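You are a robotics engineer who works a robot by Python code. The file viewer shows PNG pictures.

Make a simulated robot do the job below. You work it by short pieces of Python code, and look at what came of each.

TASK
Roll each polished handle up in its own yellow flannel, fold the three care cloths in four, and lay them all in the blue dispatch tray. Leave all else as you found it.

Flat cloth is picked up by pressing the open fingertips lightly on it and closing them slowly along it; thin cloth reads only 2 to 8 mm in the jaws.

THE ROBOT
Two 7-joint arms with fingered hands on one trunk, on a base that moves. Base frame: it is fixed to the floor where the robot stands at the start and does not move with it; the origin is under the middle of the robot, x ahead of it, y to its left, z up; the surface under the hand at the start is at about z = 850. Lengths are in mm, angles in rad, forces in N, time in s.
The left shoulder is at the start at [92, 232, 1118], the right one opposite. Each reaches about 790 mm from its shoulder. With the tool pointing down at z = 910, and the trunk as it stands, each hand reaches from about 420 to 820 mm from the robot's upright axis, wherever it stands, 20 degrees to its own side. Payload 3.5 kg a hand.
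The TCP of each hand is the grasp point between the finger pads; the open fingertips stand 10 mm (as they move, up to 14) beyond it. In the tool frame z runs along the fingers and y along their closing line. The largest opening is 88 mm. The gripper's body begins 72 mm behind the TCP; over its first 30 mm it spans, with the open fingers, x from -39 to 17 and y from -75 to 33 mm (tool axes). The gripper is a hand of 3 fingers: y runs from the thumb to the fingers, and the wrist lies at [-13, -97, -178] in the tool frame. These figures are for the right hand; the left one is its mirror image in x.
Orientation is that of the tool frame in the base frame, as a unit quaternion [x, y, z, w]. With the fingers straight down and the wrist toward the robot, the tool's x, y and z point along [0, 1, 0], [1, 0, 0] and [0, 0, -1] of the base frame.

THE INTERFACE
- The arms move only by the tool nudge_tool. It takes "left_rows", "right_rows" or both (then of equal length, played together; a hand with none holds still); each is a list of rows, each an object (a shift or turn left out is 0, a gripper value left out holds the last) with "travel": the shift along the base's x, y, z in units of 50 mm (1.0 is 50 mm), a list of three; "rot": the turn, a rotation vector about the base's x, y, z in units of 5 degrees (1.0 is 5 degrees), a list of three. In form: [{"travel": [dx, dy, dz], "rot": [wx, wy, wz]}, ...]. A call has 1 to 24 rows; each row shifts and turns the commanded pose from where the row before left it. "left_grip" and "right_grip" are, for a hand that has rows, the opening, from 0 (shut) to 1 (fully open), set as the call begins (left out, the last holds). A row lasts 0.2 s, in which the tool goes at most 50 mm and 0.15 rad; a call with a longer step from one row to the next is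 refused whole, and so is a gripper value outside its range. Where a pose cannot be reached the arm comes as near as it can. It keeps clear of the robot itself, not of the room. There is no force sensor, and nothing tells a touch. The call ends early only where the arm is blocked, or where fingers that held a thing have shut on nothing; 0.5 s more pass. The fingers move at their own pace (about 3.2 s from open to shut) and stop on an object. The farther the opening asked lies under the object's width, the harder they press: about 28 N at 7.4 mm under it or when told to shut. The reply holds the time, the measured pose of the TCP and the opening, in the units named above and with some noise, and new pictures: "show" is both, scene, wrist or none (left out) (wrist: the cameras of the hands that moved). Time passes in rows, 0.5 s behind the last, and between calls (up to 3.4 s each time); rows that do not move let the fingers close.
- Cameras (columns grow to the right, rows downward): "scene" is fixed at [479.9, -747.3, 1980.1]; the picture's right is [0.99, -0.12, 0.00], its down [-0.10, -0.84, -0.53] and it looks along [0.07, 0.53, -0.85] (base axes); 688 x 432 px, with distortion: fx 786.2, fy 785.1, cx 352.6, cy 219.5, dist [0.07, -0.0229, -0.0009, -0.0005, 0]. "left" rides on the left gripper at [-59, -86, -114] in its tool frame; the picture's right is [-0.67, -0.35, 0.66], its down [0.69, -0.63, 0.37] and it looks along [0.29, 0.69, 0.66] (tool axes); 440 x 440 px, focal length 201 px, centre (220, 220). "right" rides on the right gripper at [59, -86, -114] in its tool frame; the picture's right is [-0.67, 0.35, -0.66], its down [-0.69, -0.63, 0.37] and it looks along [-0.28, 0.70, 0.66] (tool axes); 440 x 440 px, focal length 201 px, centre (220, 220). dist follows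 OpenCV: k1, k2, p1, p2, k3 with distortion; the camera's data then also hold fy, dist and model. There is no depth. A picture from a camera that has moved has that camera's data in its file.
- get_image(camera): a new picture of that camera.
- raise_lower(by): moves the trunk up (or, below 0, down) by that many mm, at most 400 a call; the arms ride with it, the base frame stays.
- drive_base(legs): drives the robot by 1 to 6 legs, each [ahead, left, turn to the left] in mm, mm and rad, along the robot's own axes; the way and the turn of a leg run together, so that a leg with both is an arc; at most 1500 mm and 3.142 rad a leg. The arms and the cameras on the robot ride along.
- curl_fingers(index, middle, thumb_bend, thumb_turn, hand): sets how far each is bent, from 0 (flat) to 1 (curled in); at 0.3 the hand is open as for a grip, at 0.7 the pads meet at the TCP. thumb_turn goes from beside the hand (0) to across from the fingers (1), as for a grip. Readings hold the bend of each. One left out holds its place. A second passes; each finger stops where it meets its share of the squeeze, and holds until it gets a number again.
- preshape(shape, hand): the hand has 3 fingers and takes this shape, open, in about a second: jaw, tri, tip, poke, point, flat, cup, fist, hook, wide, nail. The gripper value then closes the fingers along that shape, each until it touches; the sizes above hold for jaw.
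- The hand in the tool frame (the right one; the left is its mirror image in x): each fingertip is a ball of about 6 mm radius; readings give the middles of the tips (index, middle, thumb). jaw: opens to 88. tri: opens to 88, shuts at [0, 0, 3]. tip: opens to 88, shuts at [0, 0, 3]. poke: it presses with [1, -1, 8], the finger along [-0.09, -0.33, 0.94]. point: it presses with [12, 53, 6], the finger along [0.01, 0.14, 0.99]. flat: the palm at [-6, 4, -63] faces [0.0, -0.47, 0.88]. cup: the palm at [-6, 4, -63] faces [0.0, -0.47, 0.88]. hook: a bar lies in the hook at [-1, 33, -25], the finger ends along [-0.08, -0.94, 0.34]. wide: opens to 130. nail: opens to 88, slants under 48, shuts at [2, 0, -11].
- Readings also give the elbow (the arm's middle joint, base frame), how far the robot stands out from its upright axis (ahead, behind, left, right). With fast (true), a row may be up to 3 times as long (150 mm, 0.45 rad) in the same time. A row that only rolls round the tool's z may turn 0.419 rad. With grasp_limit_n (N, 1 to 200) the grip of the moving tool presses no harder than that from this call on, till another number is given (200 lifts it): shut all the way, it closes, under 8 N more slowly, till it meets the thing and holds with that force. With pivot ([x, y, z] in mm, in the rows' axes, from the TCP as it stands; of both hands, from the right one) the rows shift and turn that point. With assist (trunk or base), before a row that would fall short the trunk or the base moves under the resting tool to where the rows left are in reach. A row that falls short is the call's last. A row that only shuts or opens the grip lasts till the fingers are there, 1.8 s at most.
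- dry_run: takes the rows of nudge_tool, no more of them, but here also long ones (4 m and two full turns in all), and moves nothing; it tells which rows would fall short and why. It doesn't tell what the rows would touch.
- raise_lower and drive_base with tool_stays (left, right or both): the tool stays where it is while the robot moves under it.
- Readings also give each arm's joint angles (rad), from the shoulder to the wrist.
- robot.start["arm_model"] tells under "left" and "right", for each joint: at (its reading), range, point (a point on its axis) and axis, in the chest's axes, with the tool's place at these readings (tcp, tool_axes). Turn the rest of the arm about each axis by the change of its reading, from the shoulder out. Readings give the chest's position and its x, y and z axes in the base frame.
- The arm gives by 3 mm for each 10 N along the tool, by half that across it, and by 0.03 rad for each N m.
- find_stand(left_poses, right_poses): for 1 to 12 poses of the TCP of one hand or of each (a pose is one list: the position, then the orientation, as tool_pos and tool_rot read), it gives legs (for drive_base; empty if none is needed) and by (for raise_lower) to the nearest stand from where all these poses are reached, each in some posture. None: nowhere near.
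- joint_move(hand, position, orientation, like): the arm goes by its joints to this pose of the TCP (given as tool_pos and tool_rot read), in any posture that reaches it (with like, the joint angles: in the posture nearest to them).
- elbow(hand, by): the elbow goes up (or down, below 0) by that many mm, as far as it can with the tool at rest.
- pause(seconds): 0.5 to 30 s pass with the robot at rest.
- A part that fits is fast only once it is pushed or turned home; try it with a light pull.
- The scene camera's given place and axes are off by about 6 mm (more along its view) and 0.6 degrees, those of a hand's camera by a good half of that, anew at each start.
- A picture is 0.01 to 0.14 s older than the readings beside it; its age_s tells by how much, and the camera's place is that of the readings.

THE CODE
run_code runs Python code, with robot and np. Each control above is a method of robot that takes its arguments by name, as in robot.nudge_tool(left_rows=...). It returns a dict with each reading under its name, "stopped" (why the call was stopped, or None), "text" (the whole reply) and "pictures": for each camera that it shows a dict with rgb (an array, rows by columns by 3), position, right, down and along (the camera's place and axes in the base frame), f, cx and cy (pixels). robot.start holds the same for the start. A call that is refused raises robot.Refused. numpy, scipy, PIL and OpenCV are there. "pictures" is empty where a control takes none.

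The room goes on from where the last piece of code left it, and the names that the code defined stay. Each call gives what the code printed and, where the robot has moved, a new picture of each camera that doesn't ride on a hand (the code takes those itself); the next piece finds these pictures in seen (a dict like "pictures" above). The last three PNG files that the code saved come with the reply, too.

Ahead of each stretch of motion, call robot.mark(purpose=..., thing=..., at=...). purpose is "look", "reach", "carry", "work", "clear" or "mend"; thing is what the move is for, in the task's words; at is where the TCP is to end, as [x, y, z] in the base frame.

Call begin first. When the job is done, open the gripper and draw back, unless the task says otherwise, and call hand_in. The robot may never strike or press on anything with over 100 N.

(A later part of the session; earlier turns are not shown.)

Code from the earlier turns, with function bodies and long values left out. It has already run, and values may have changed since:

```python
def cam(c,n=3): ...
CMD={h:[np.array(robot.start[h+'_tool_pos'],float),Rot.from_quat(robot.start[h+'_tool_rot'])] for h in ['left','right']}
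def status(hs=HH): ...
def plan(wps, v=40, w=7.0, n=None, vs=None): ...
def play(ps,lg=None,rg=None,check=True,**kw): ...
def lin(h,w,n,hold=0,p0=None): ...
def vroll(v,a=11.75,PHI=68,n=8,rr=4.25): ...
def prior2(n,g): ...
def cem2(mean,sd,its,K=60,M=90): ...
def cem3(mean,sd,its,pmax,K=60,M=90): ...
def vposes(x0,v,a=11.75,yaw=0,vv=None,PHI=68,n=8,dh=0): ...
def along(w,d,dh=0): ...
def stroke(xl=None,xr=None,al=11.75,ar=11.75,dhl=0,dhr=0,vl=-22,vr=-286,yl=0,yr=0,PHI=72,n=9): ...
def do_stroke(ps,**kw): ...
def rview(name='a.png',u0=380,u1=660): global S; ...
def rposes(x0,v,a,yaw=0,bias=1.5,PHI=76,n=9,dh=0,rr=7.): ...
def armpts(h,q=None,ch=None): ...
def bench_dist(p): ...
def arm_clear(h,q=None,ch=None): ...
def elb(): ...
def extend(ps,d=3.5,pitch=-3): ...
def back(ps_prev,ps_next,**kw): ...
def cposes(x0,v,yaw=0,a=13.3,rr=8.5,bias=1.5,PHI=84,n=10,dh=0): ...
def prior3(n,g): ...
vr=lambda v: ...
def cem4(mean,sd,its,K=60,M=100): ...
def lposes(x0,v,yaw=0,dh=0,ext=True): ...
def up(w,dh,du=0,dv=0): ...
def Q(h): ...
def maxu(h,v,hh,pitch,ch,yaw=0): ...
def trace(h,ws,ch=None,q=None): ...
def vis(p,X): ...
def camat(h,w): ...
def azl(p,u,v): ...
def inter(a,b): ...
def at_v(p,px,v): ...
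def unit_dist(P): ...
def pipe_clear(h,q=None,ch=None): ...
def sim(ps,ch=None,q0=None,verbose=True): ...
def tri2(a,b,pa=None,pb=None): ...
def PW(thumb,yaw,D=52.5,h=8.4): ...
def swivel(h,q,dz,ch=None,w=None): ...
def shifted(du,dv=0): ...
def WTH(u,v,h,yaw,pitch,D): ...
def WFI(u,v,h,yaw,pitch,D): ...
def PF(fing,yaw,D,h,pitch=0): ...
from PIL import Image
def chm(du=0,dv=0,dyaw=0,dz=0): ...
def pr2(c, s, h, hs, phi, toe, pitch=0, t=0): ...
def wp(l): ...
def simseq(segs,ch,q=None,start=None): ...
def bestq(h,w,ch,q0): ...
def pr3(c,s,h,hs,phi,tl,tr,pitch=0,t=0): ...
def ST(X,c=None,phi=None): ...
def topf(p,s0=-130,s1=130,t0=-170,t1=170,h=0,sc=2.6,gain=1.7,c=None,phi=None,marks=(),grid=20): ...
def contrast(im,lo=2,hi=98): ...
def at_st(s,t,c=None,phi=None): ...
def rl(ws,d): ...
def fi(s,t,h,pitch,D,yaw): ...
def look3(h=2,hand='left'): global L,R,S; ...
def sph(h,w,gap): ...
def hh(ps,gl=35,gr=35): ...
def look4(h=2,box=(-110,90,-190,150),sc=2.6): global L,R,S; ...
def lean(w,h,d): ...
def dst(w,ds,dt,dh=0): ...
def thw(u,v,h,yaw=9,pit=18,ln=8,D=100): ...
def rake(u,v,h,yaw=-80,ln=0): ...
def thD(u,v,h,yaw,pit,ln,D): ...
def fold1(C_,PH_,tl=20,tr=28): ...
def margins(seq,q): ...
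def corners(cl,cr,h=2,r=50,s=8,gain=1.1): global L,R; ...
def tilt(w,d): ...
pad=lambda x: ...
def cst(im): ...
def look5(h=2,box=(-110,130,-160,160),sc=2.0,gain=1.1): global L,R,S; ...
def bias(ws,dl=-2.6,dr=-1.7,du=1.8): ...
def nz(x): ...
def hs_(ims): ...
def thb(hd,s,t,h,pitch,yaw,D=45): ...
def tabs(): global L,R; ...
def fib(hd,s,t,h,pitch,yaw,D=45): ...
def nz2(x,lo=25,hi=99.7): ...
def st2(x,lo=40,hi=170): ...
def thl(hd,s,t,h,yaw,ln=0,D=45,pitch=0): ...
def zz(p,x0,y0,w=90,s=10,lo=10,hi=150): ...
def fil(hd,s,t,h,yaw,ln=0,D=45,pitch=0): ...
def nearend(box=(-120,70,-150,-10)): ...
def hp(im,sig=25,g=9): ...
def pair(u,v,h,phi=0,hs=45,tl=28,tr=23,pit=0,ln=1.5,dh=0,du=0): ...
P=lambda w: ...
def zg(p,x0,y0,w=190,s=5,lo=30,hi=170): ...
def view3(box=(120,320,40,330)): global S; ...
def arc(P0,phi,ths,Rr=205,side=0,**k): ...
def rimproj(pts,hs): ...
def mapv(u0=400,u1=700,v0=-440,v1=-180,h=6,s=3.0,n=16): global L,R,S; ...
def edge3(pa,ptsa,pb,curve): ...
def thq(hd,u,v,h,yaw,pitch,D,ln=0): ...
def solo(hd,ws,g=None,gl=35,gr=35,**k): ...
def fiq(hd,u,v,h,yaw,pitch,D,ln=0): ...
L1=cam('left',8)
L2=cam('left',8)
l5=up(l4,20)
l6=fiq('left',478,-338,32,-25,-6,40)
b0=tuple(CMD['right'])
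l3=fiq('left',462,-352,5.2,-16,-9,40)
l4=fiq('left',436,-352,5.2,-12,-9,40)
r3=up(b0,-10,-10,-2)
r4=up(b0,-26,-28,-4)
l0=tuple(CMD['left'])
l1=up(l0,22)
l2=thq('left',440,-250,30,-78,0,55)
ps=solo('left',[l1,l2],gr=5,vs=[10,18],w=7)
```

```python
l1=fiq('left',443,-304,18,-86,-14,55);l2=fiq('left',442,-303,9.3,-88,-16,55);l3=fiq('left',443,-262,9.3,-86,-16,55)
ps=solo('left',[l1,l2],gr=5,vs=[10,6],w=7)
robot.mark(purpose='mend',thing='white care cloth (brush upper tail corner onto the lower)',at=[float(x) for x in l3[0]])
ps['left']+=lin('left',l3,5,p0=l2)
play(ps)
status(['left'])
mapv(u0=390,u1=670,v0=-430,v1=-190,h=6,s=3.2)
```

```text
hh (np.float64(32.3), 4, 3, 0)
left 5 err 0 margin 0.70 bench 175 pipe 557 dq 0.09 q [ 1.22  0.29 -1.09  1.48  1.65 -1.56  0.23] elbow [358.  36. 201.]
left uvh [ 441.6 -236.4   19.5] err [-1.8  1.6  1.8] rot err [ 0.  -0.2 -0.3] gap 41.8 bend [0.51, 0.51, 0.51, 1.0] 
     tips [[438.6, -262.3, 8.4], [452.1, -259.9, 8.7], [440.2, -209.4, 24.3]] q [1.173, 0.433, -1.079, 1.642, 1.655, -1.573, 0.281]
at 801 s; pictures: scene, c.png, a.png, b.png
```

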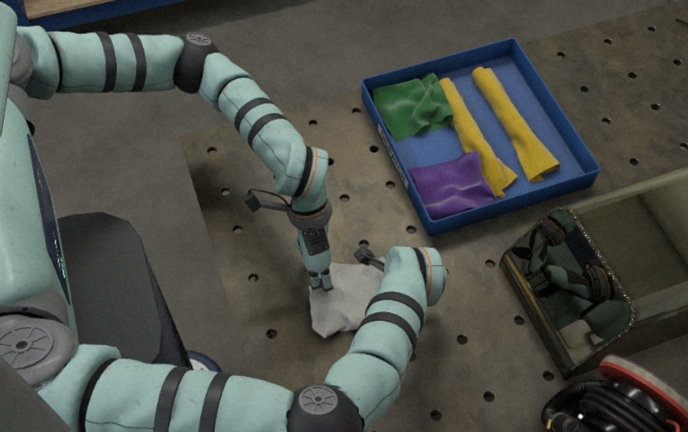

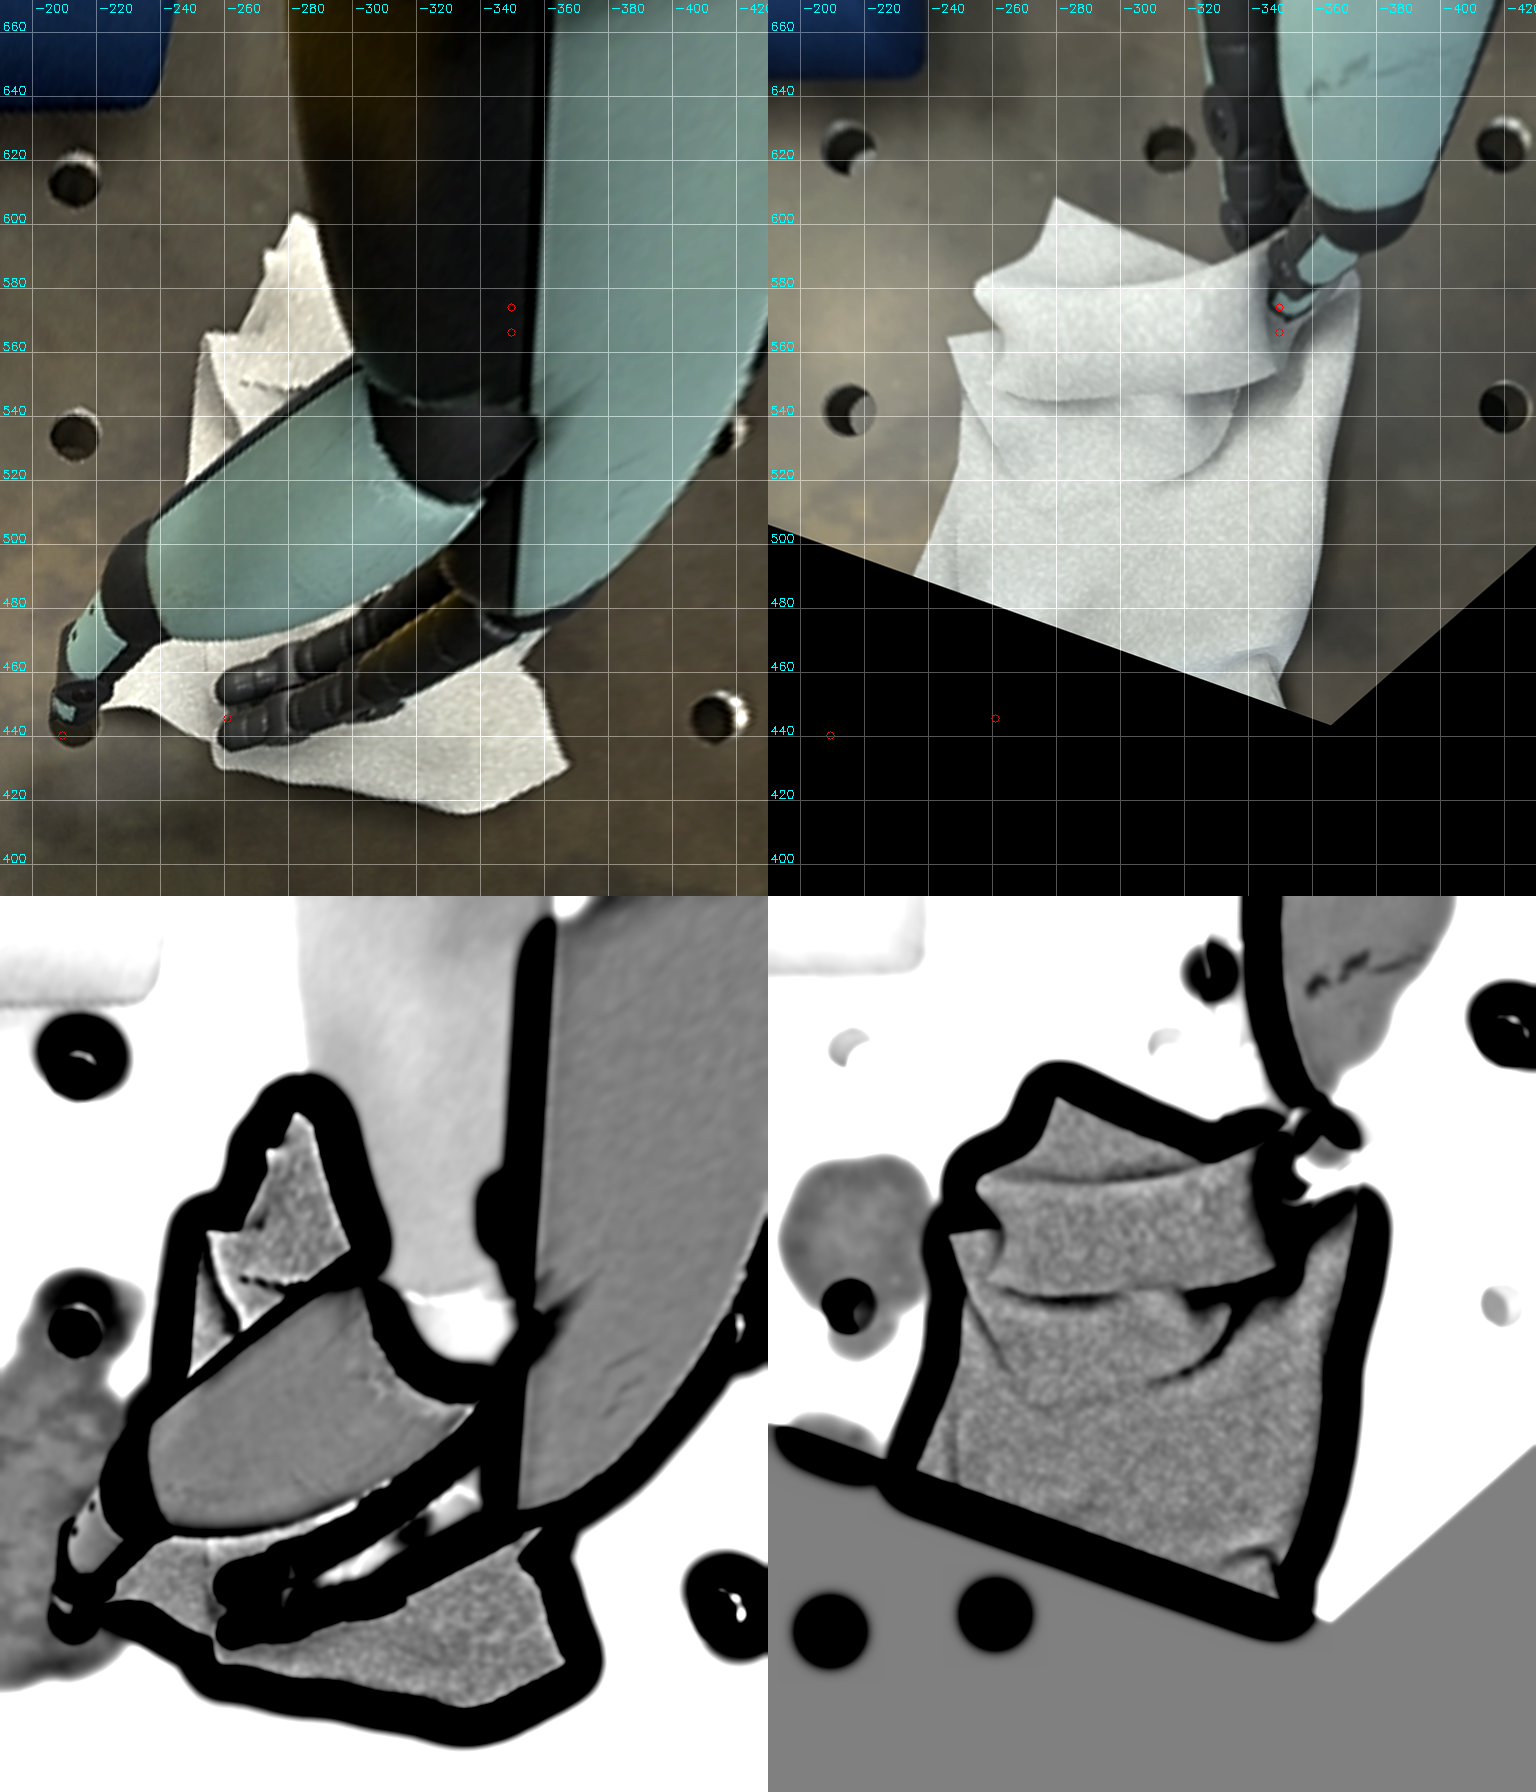

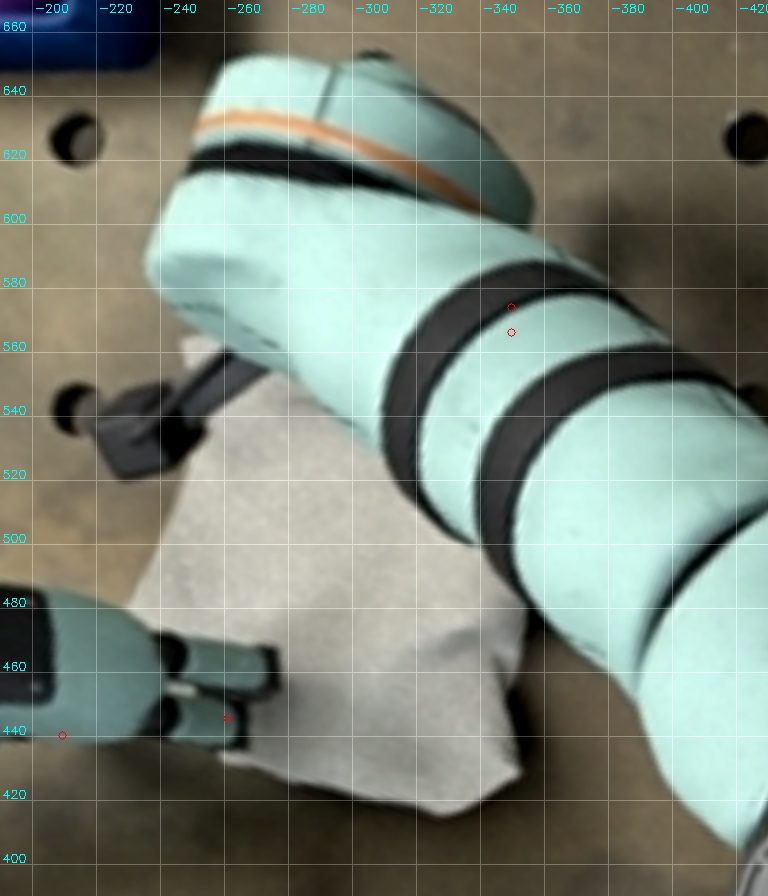

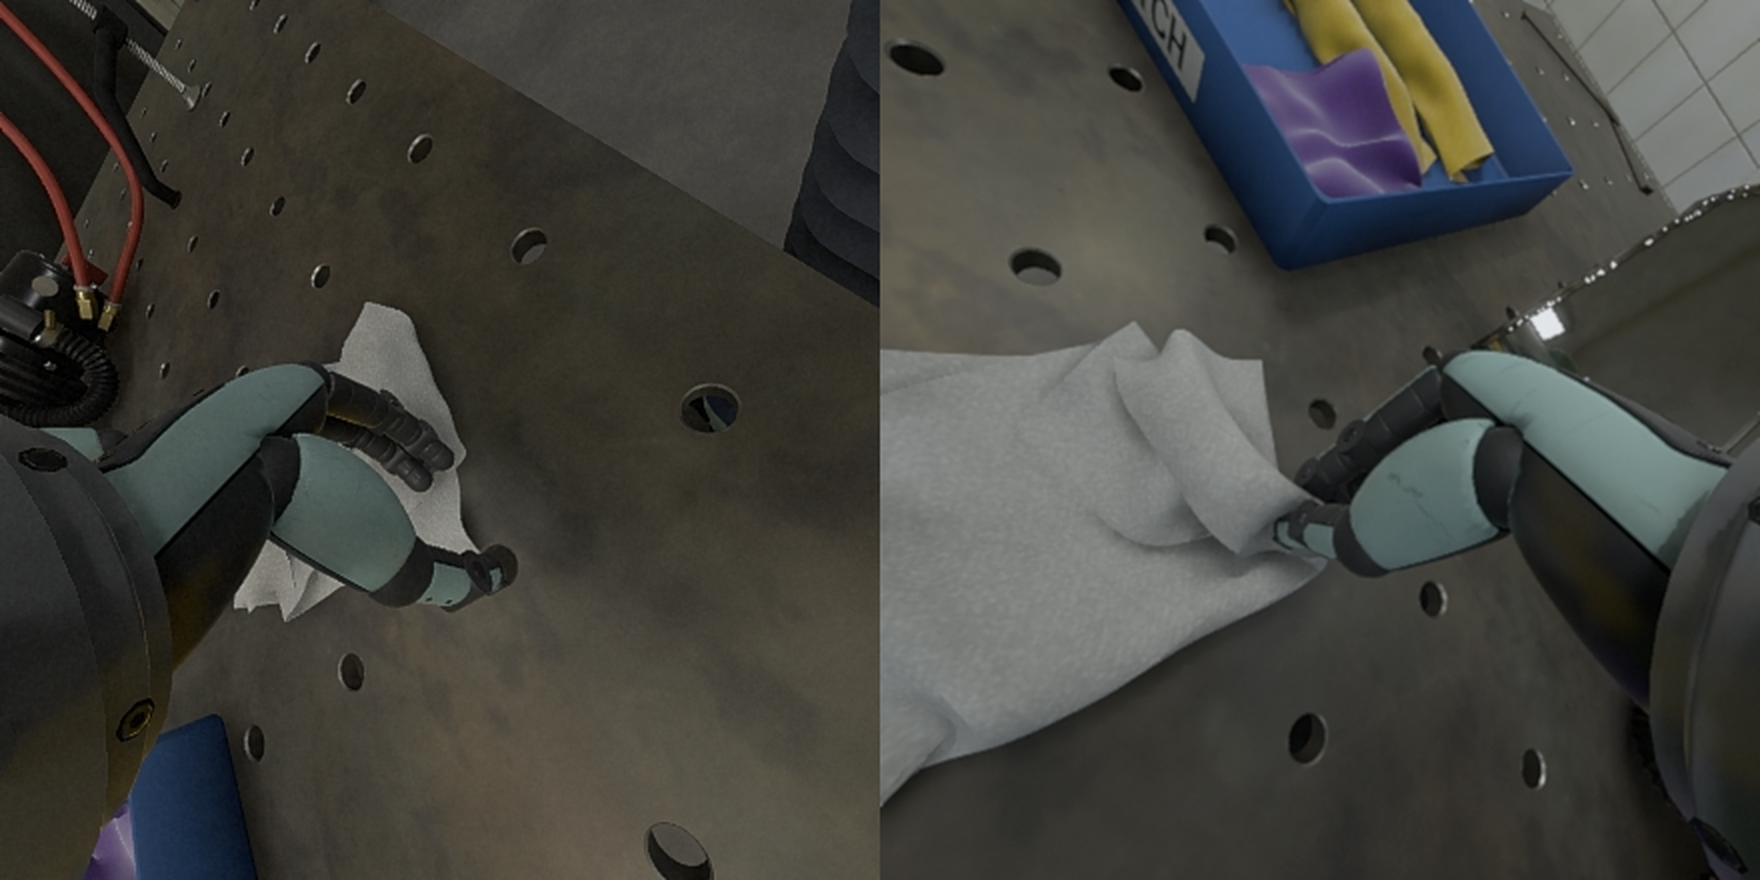

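```python
l0=tuple(CMD['left'])
l1=up(l0,14);l2=thq('left',462,-235,20,-108,2,62);l3=thq('left',462,-235,5.2,-108,2.8,62);l4=thq('left',462,-235,4.8,-108,7,25)
ps=solo('left',[l1,l2,l3],gl=49,gr=5,vs=[10,16,7],w=7)
robot.mark(purpose='mend',thing='white care cloth (draw upper tail corner onto the pinned lower one)',at=[float(x) for x in l4[0]])
play(ps,49,None)
status(['left'])
mapv(u0=390,u1=670,v0=-430,v1=-190,h=6,s=3.2)
```

```text
hh (np.float64(61.0), 5, 2, 0)
left 11 err 0 margin 0.74 bench 155 pipe 597 dq 0.20 q [ 1.04  0.34 -0.9   1.39  1.88 -1.47 -0.48] elbow [334.  65. 161.]
left uvh [ 452.2 -263.6   10.8] err [-2.4  2.1  4.5] rot err [-0.  -0.4 -0.1] gap 47.5 bend [0.48, 0.48, 0.49, 1.0] 
     tips [[438.5, -290.5, 8.8], [451.3, -295.3, 8.6], [462.6, -235.0, 6.8]] q [1.04, 0.356, -0.899, 1.438, 1.878, -1.473, -0.452]
at 804 s; pictures: scene, c.png, a.png, b.png
```

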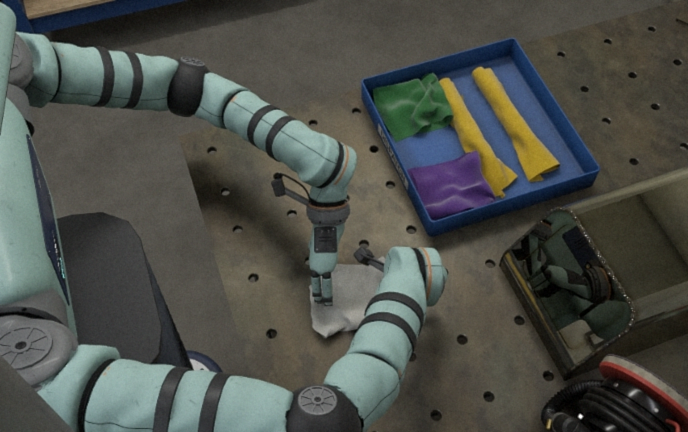

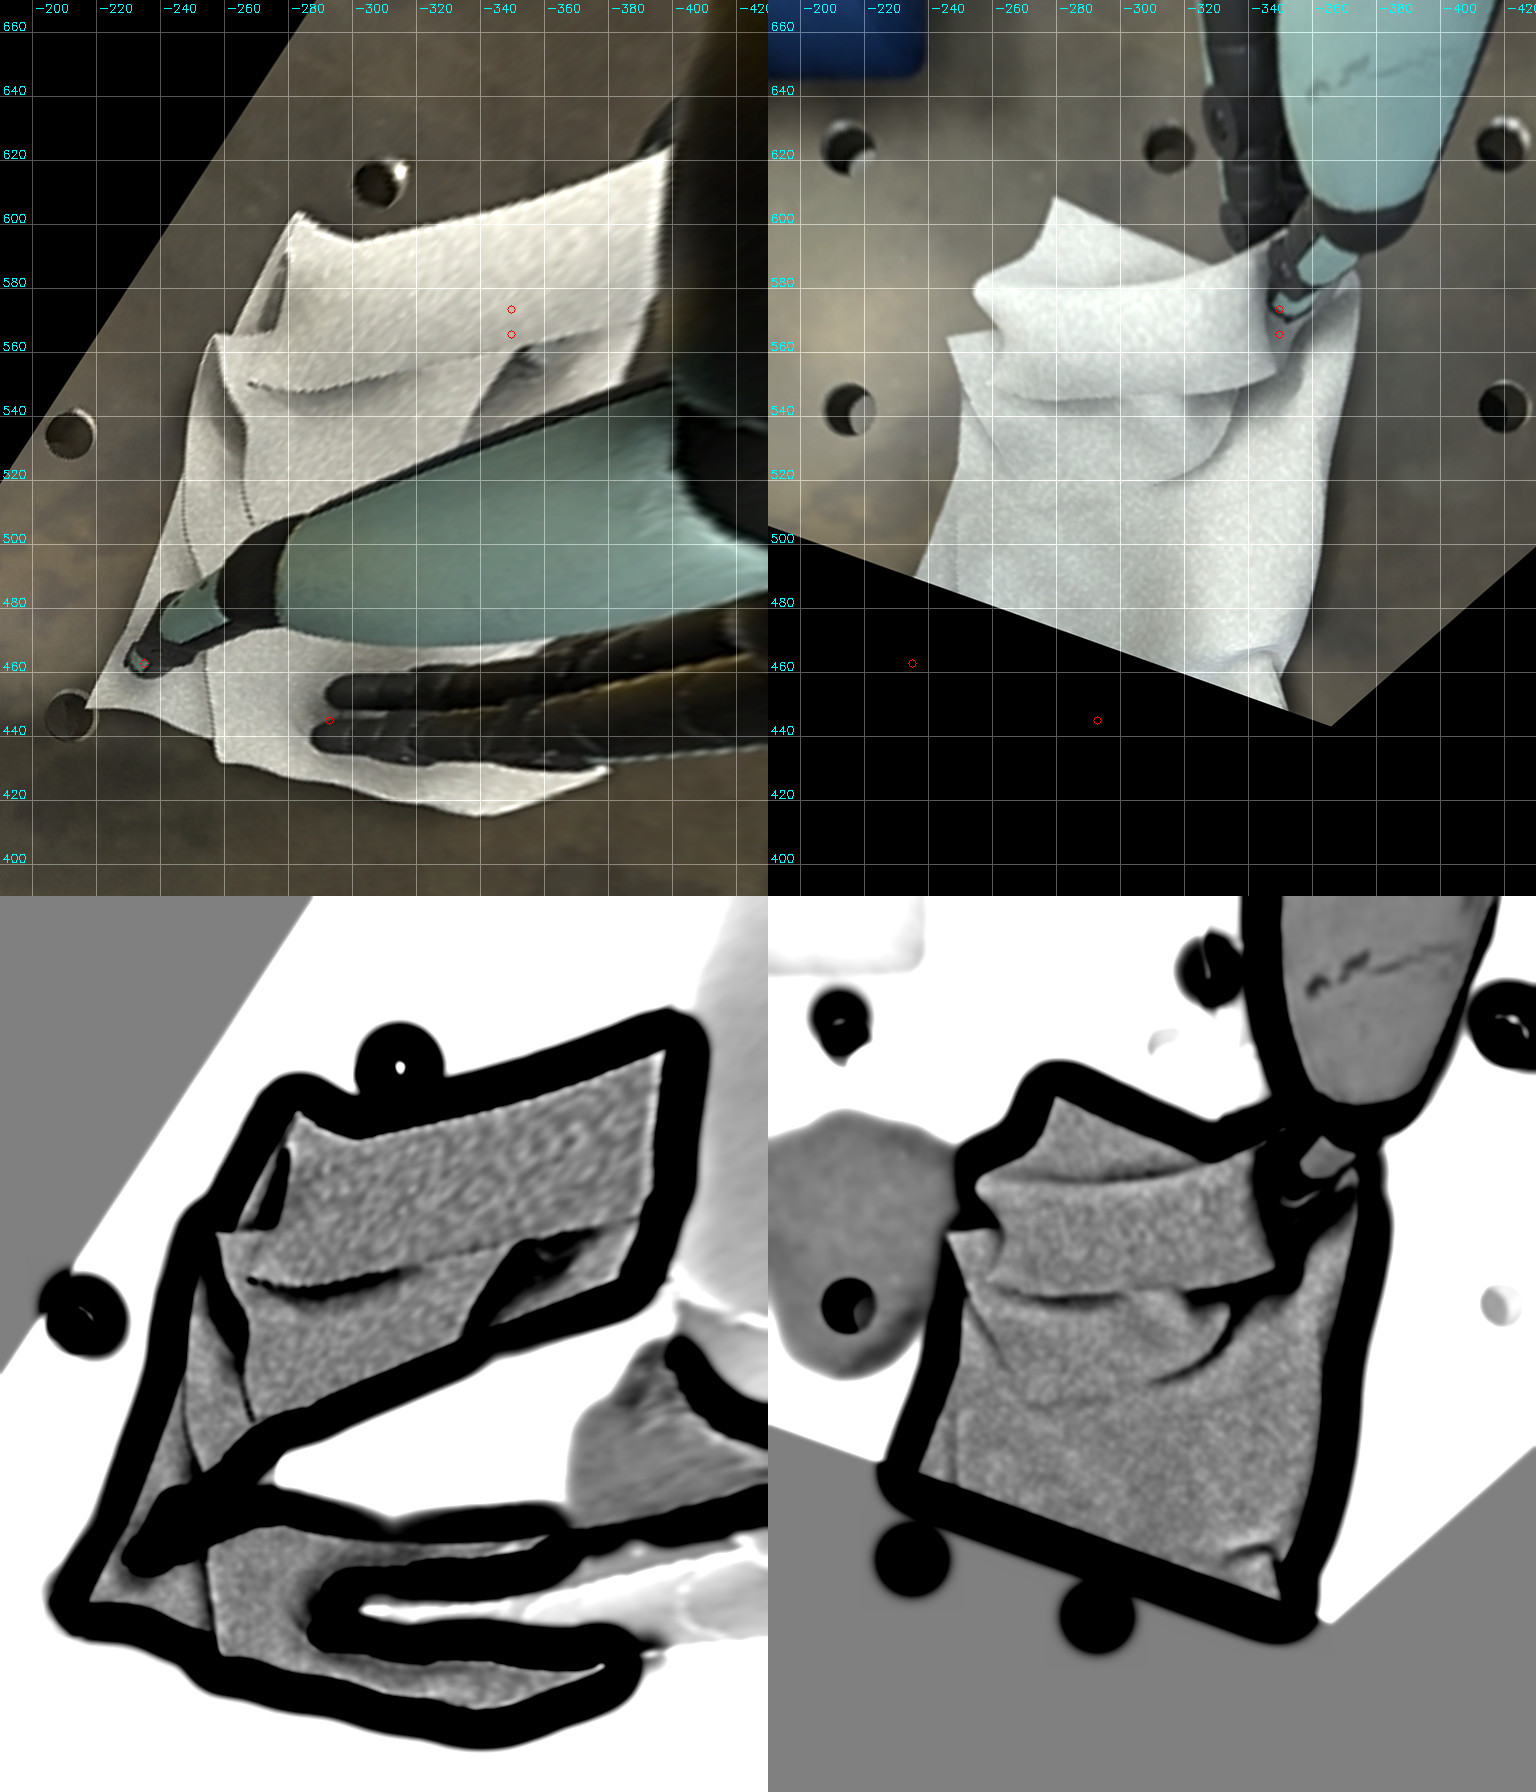

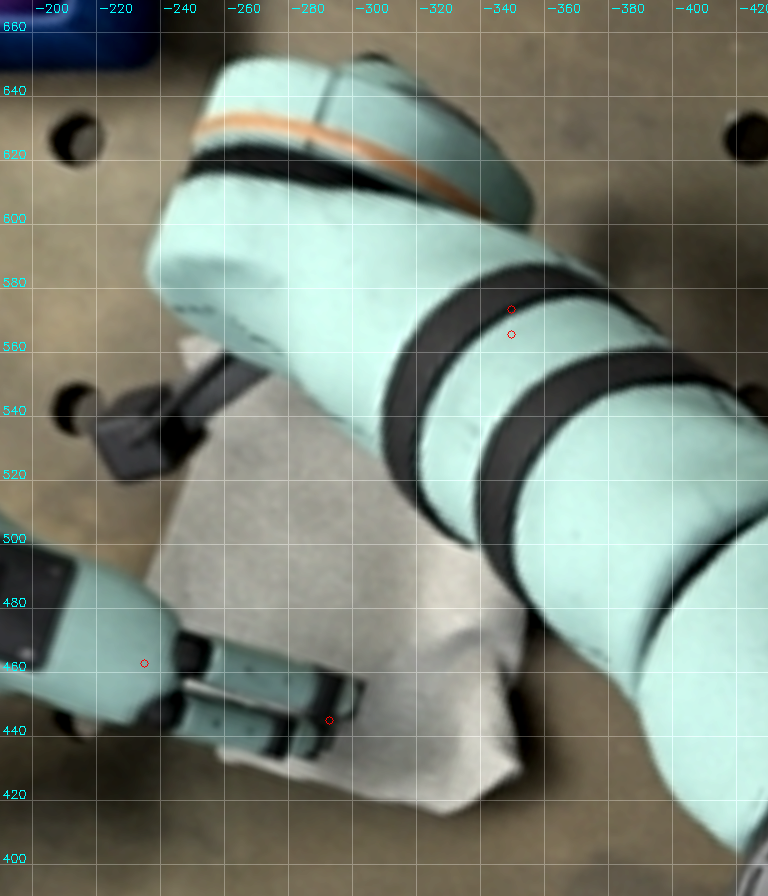

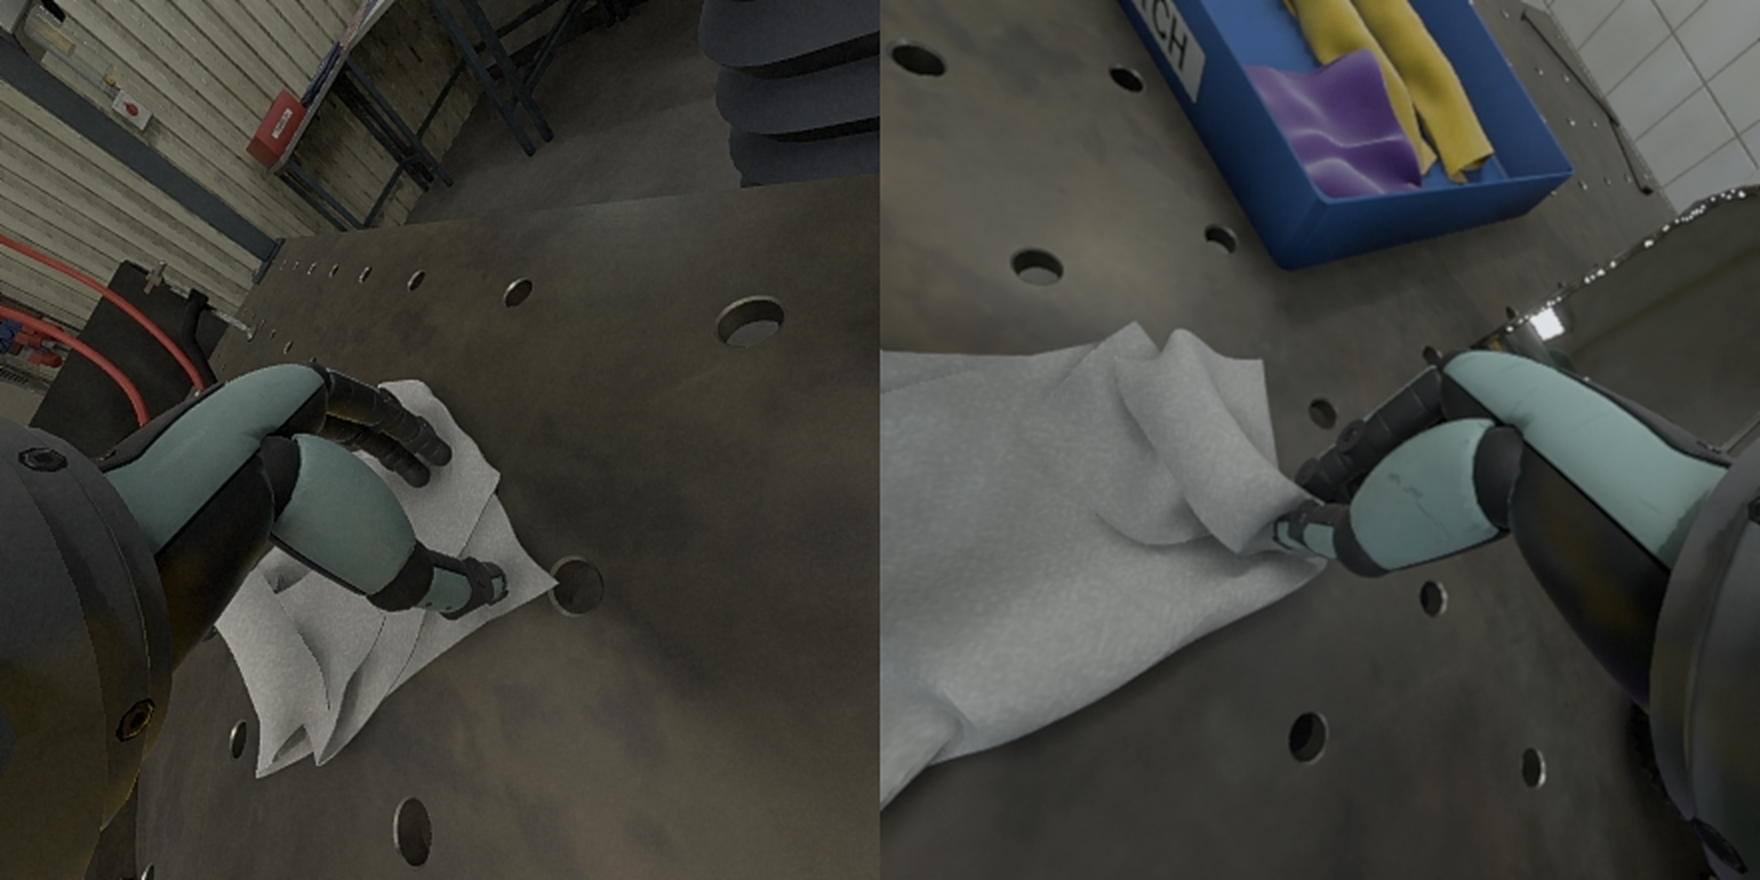

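```python
l4=thq('left',462,-234,4.8,-117,6,25)
play({'left':lin('left',l4,6,2)},12,None)
status(['left'])
mapv(u0=390,u1=670,v0=-430,v1=-190,h=6,s=3.2)
```

```text
left uvh [ 456.9 -244.9   10.3] err [-1.8  1.4  4.6] rot err [-0.2 -0.3  0.1] gap 4.9 bend [0.7, 0.7, 0.66, 1.0] 
     tips [[449.9, -247.5, 7.8], [462.3, -254.7, 7.9], [459.5, -237.9, 7.6]] q [1.035, 0.365, -0.859, 1.353, 2.054, -1.585, -0.658]
at 806 s; pictures: scene, c.png, a.png, b.png
```

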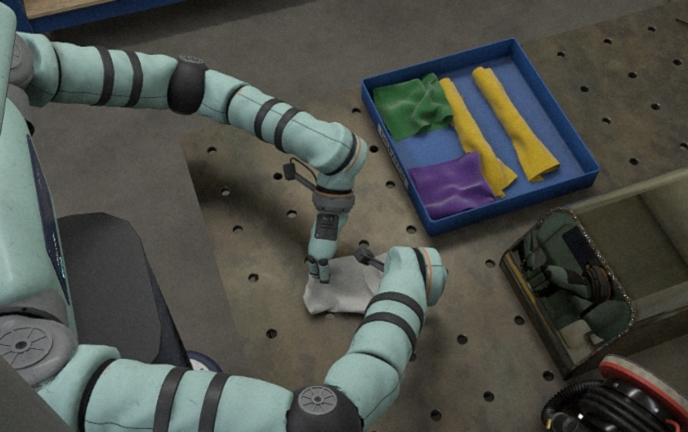

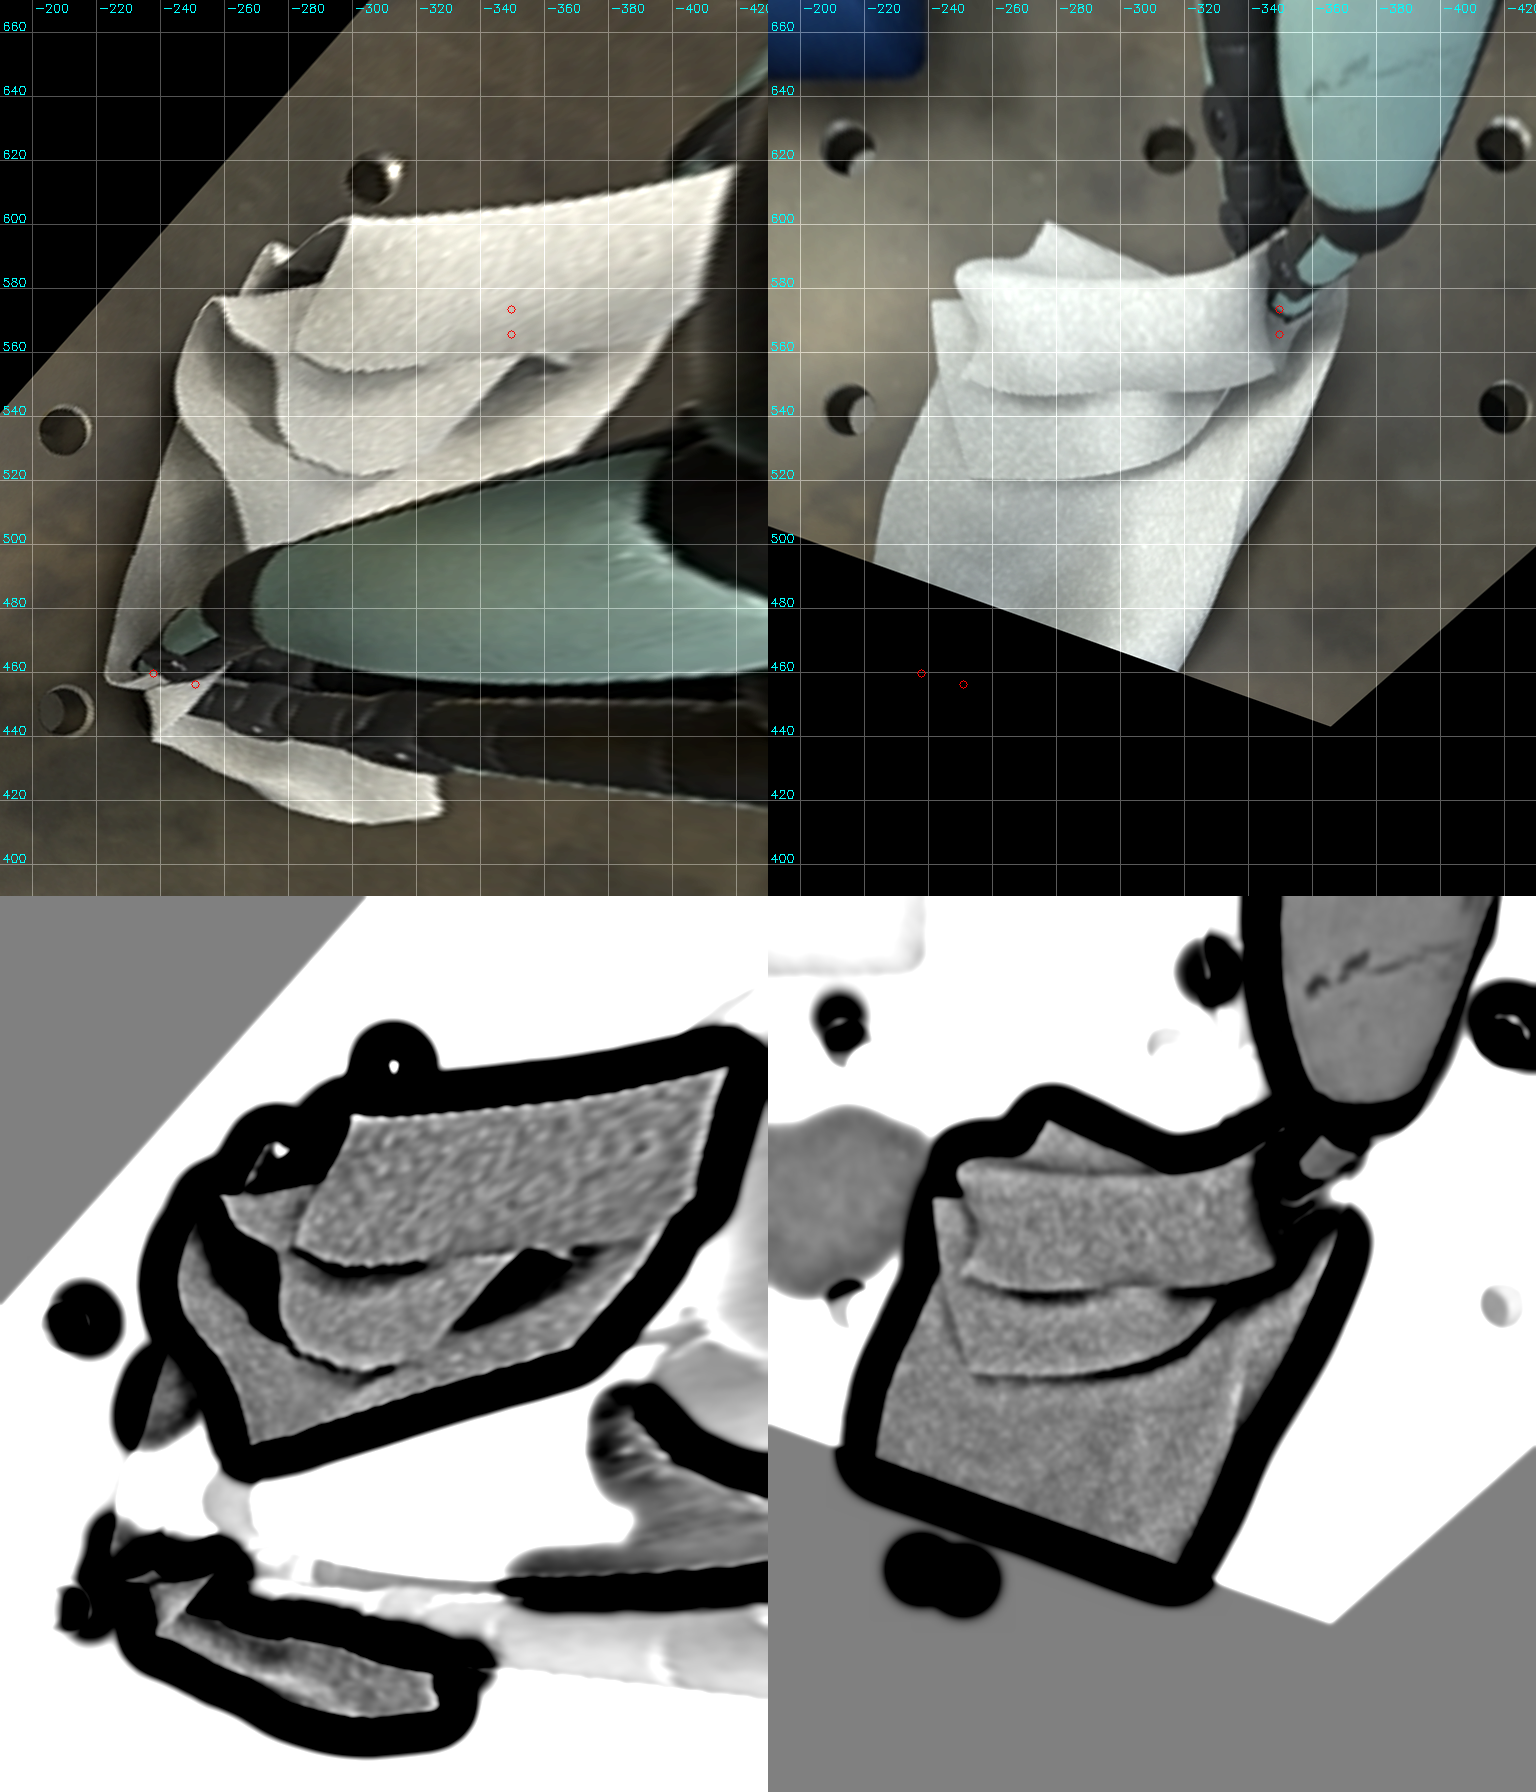

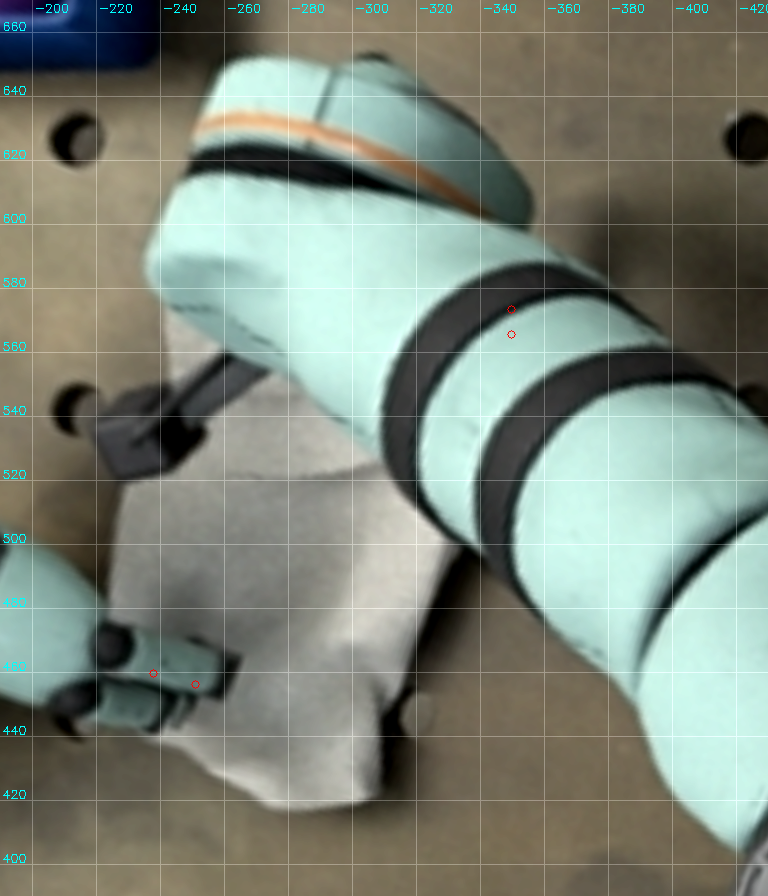

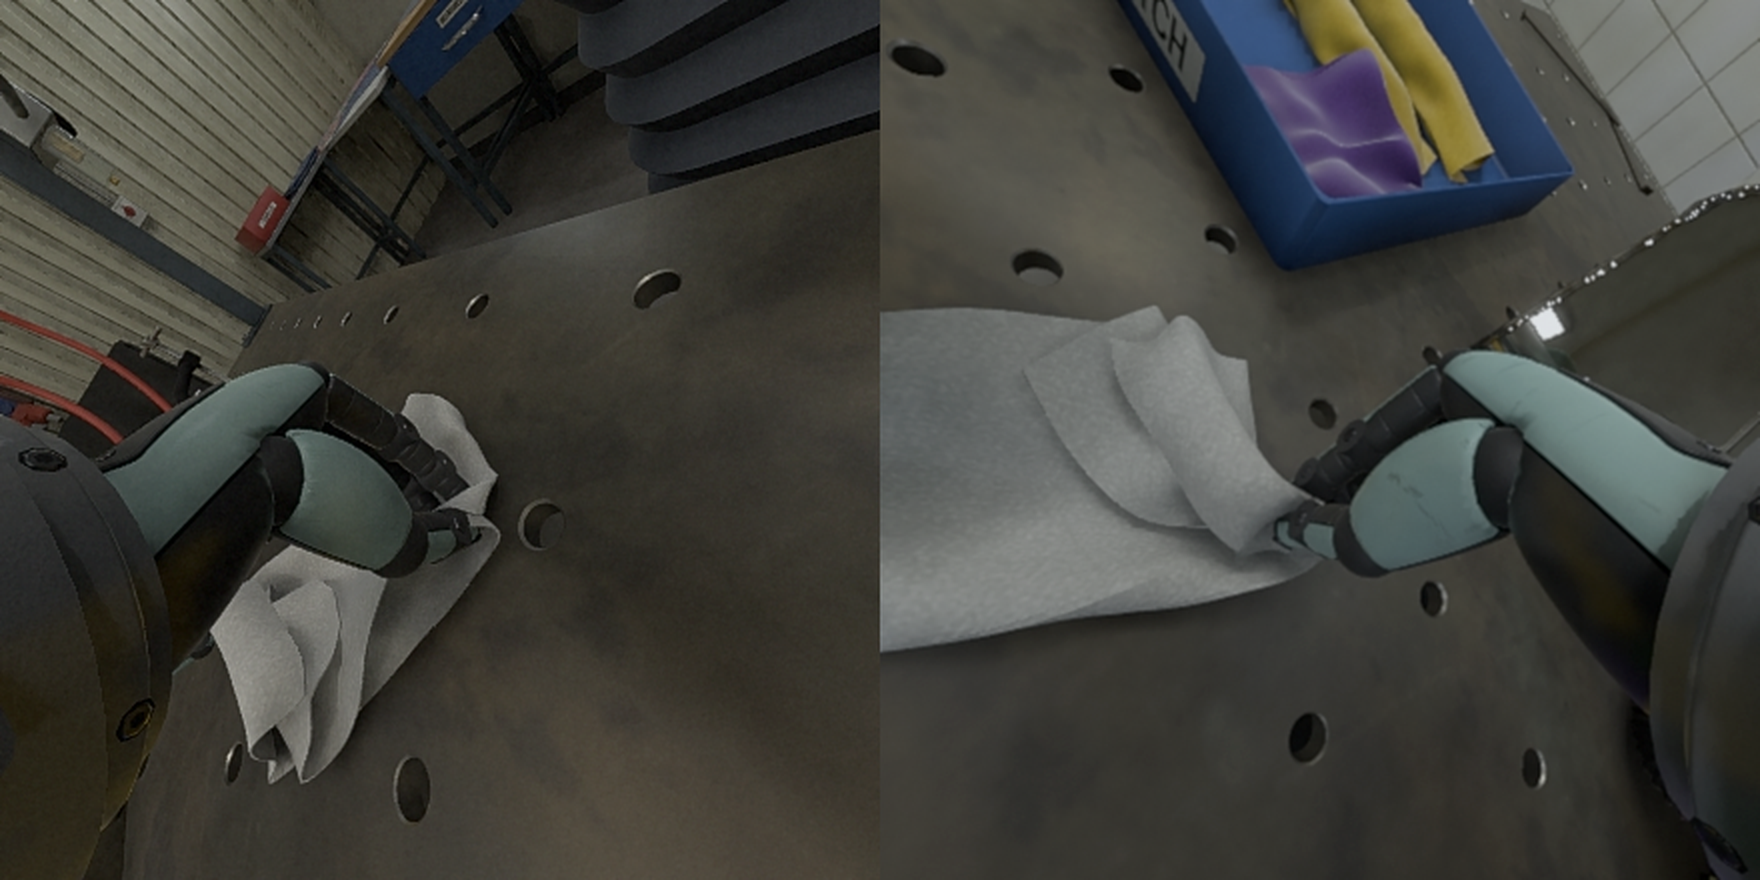

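```python
l0=tuple(CMD['left'])
play({'left':lin('left',up(l0,8.5),2,1)})
status(['left'])
mapv(u0=390,u1=670,v0=-400,v1=-160,h=6,s=3.2)
L=cam('left',16)
Image.fromarray(zg(L,150,190,150,6.4,10,160)).save('a.png')
```

```text
left uvh [ 456.7 -244.1   16.3] err [-2.   2.1  2.1] rot err [-0.1 -0.3  0.2] gap 2.9 bend [0.69, 0.7, 0.66, 1.0] 
     tips [[449.2, -246.9, 13.0], [462.0, -253.9, 13.9], [461.7, -234.4, 13.5]] q [1.044, 0.375, -0.859, 1.37, 2.063, -1.588, -0.639]
at 807 s; pictures: scene, c.png, b.png, a.png
```

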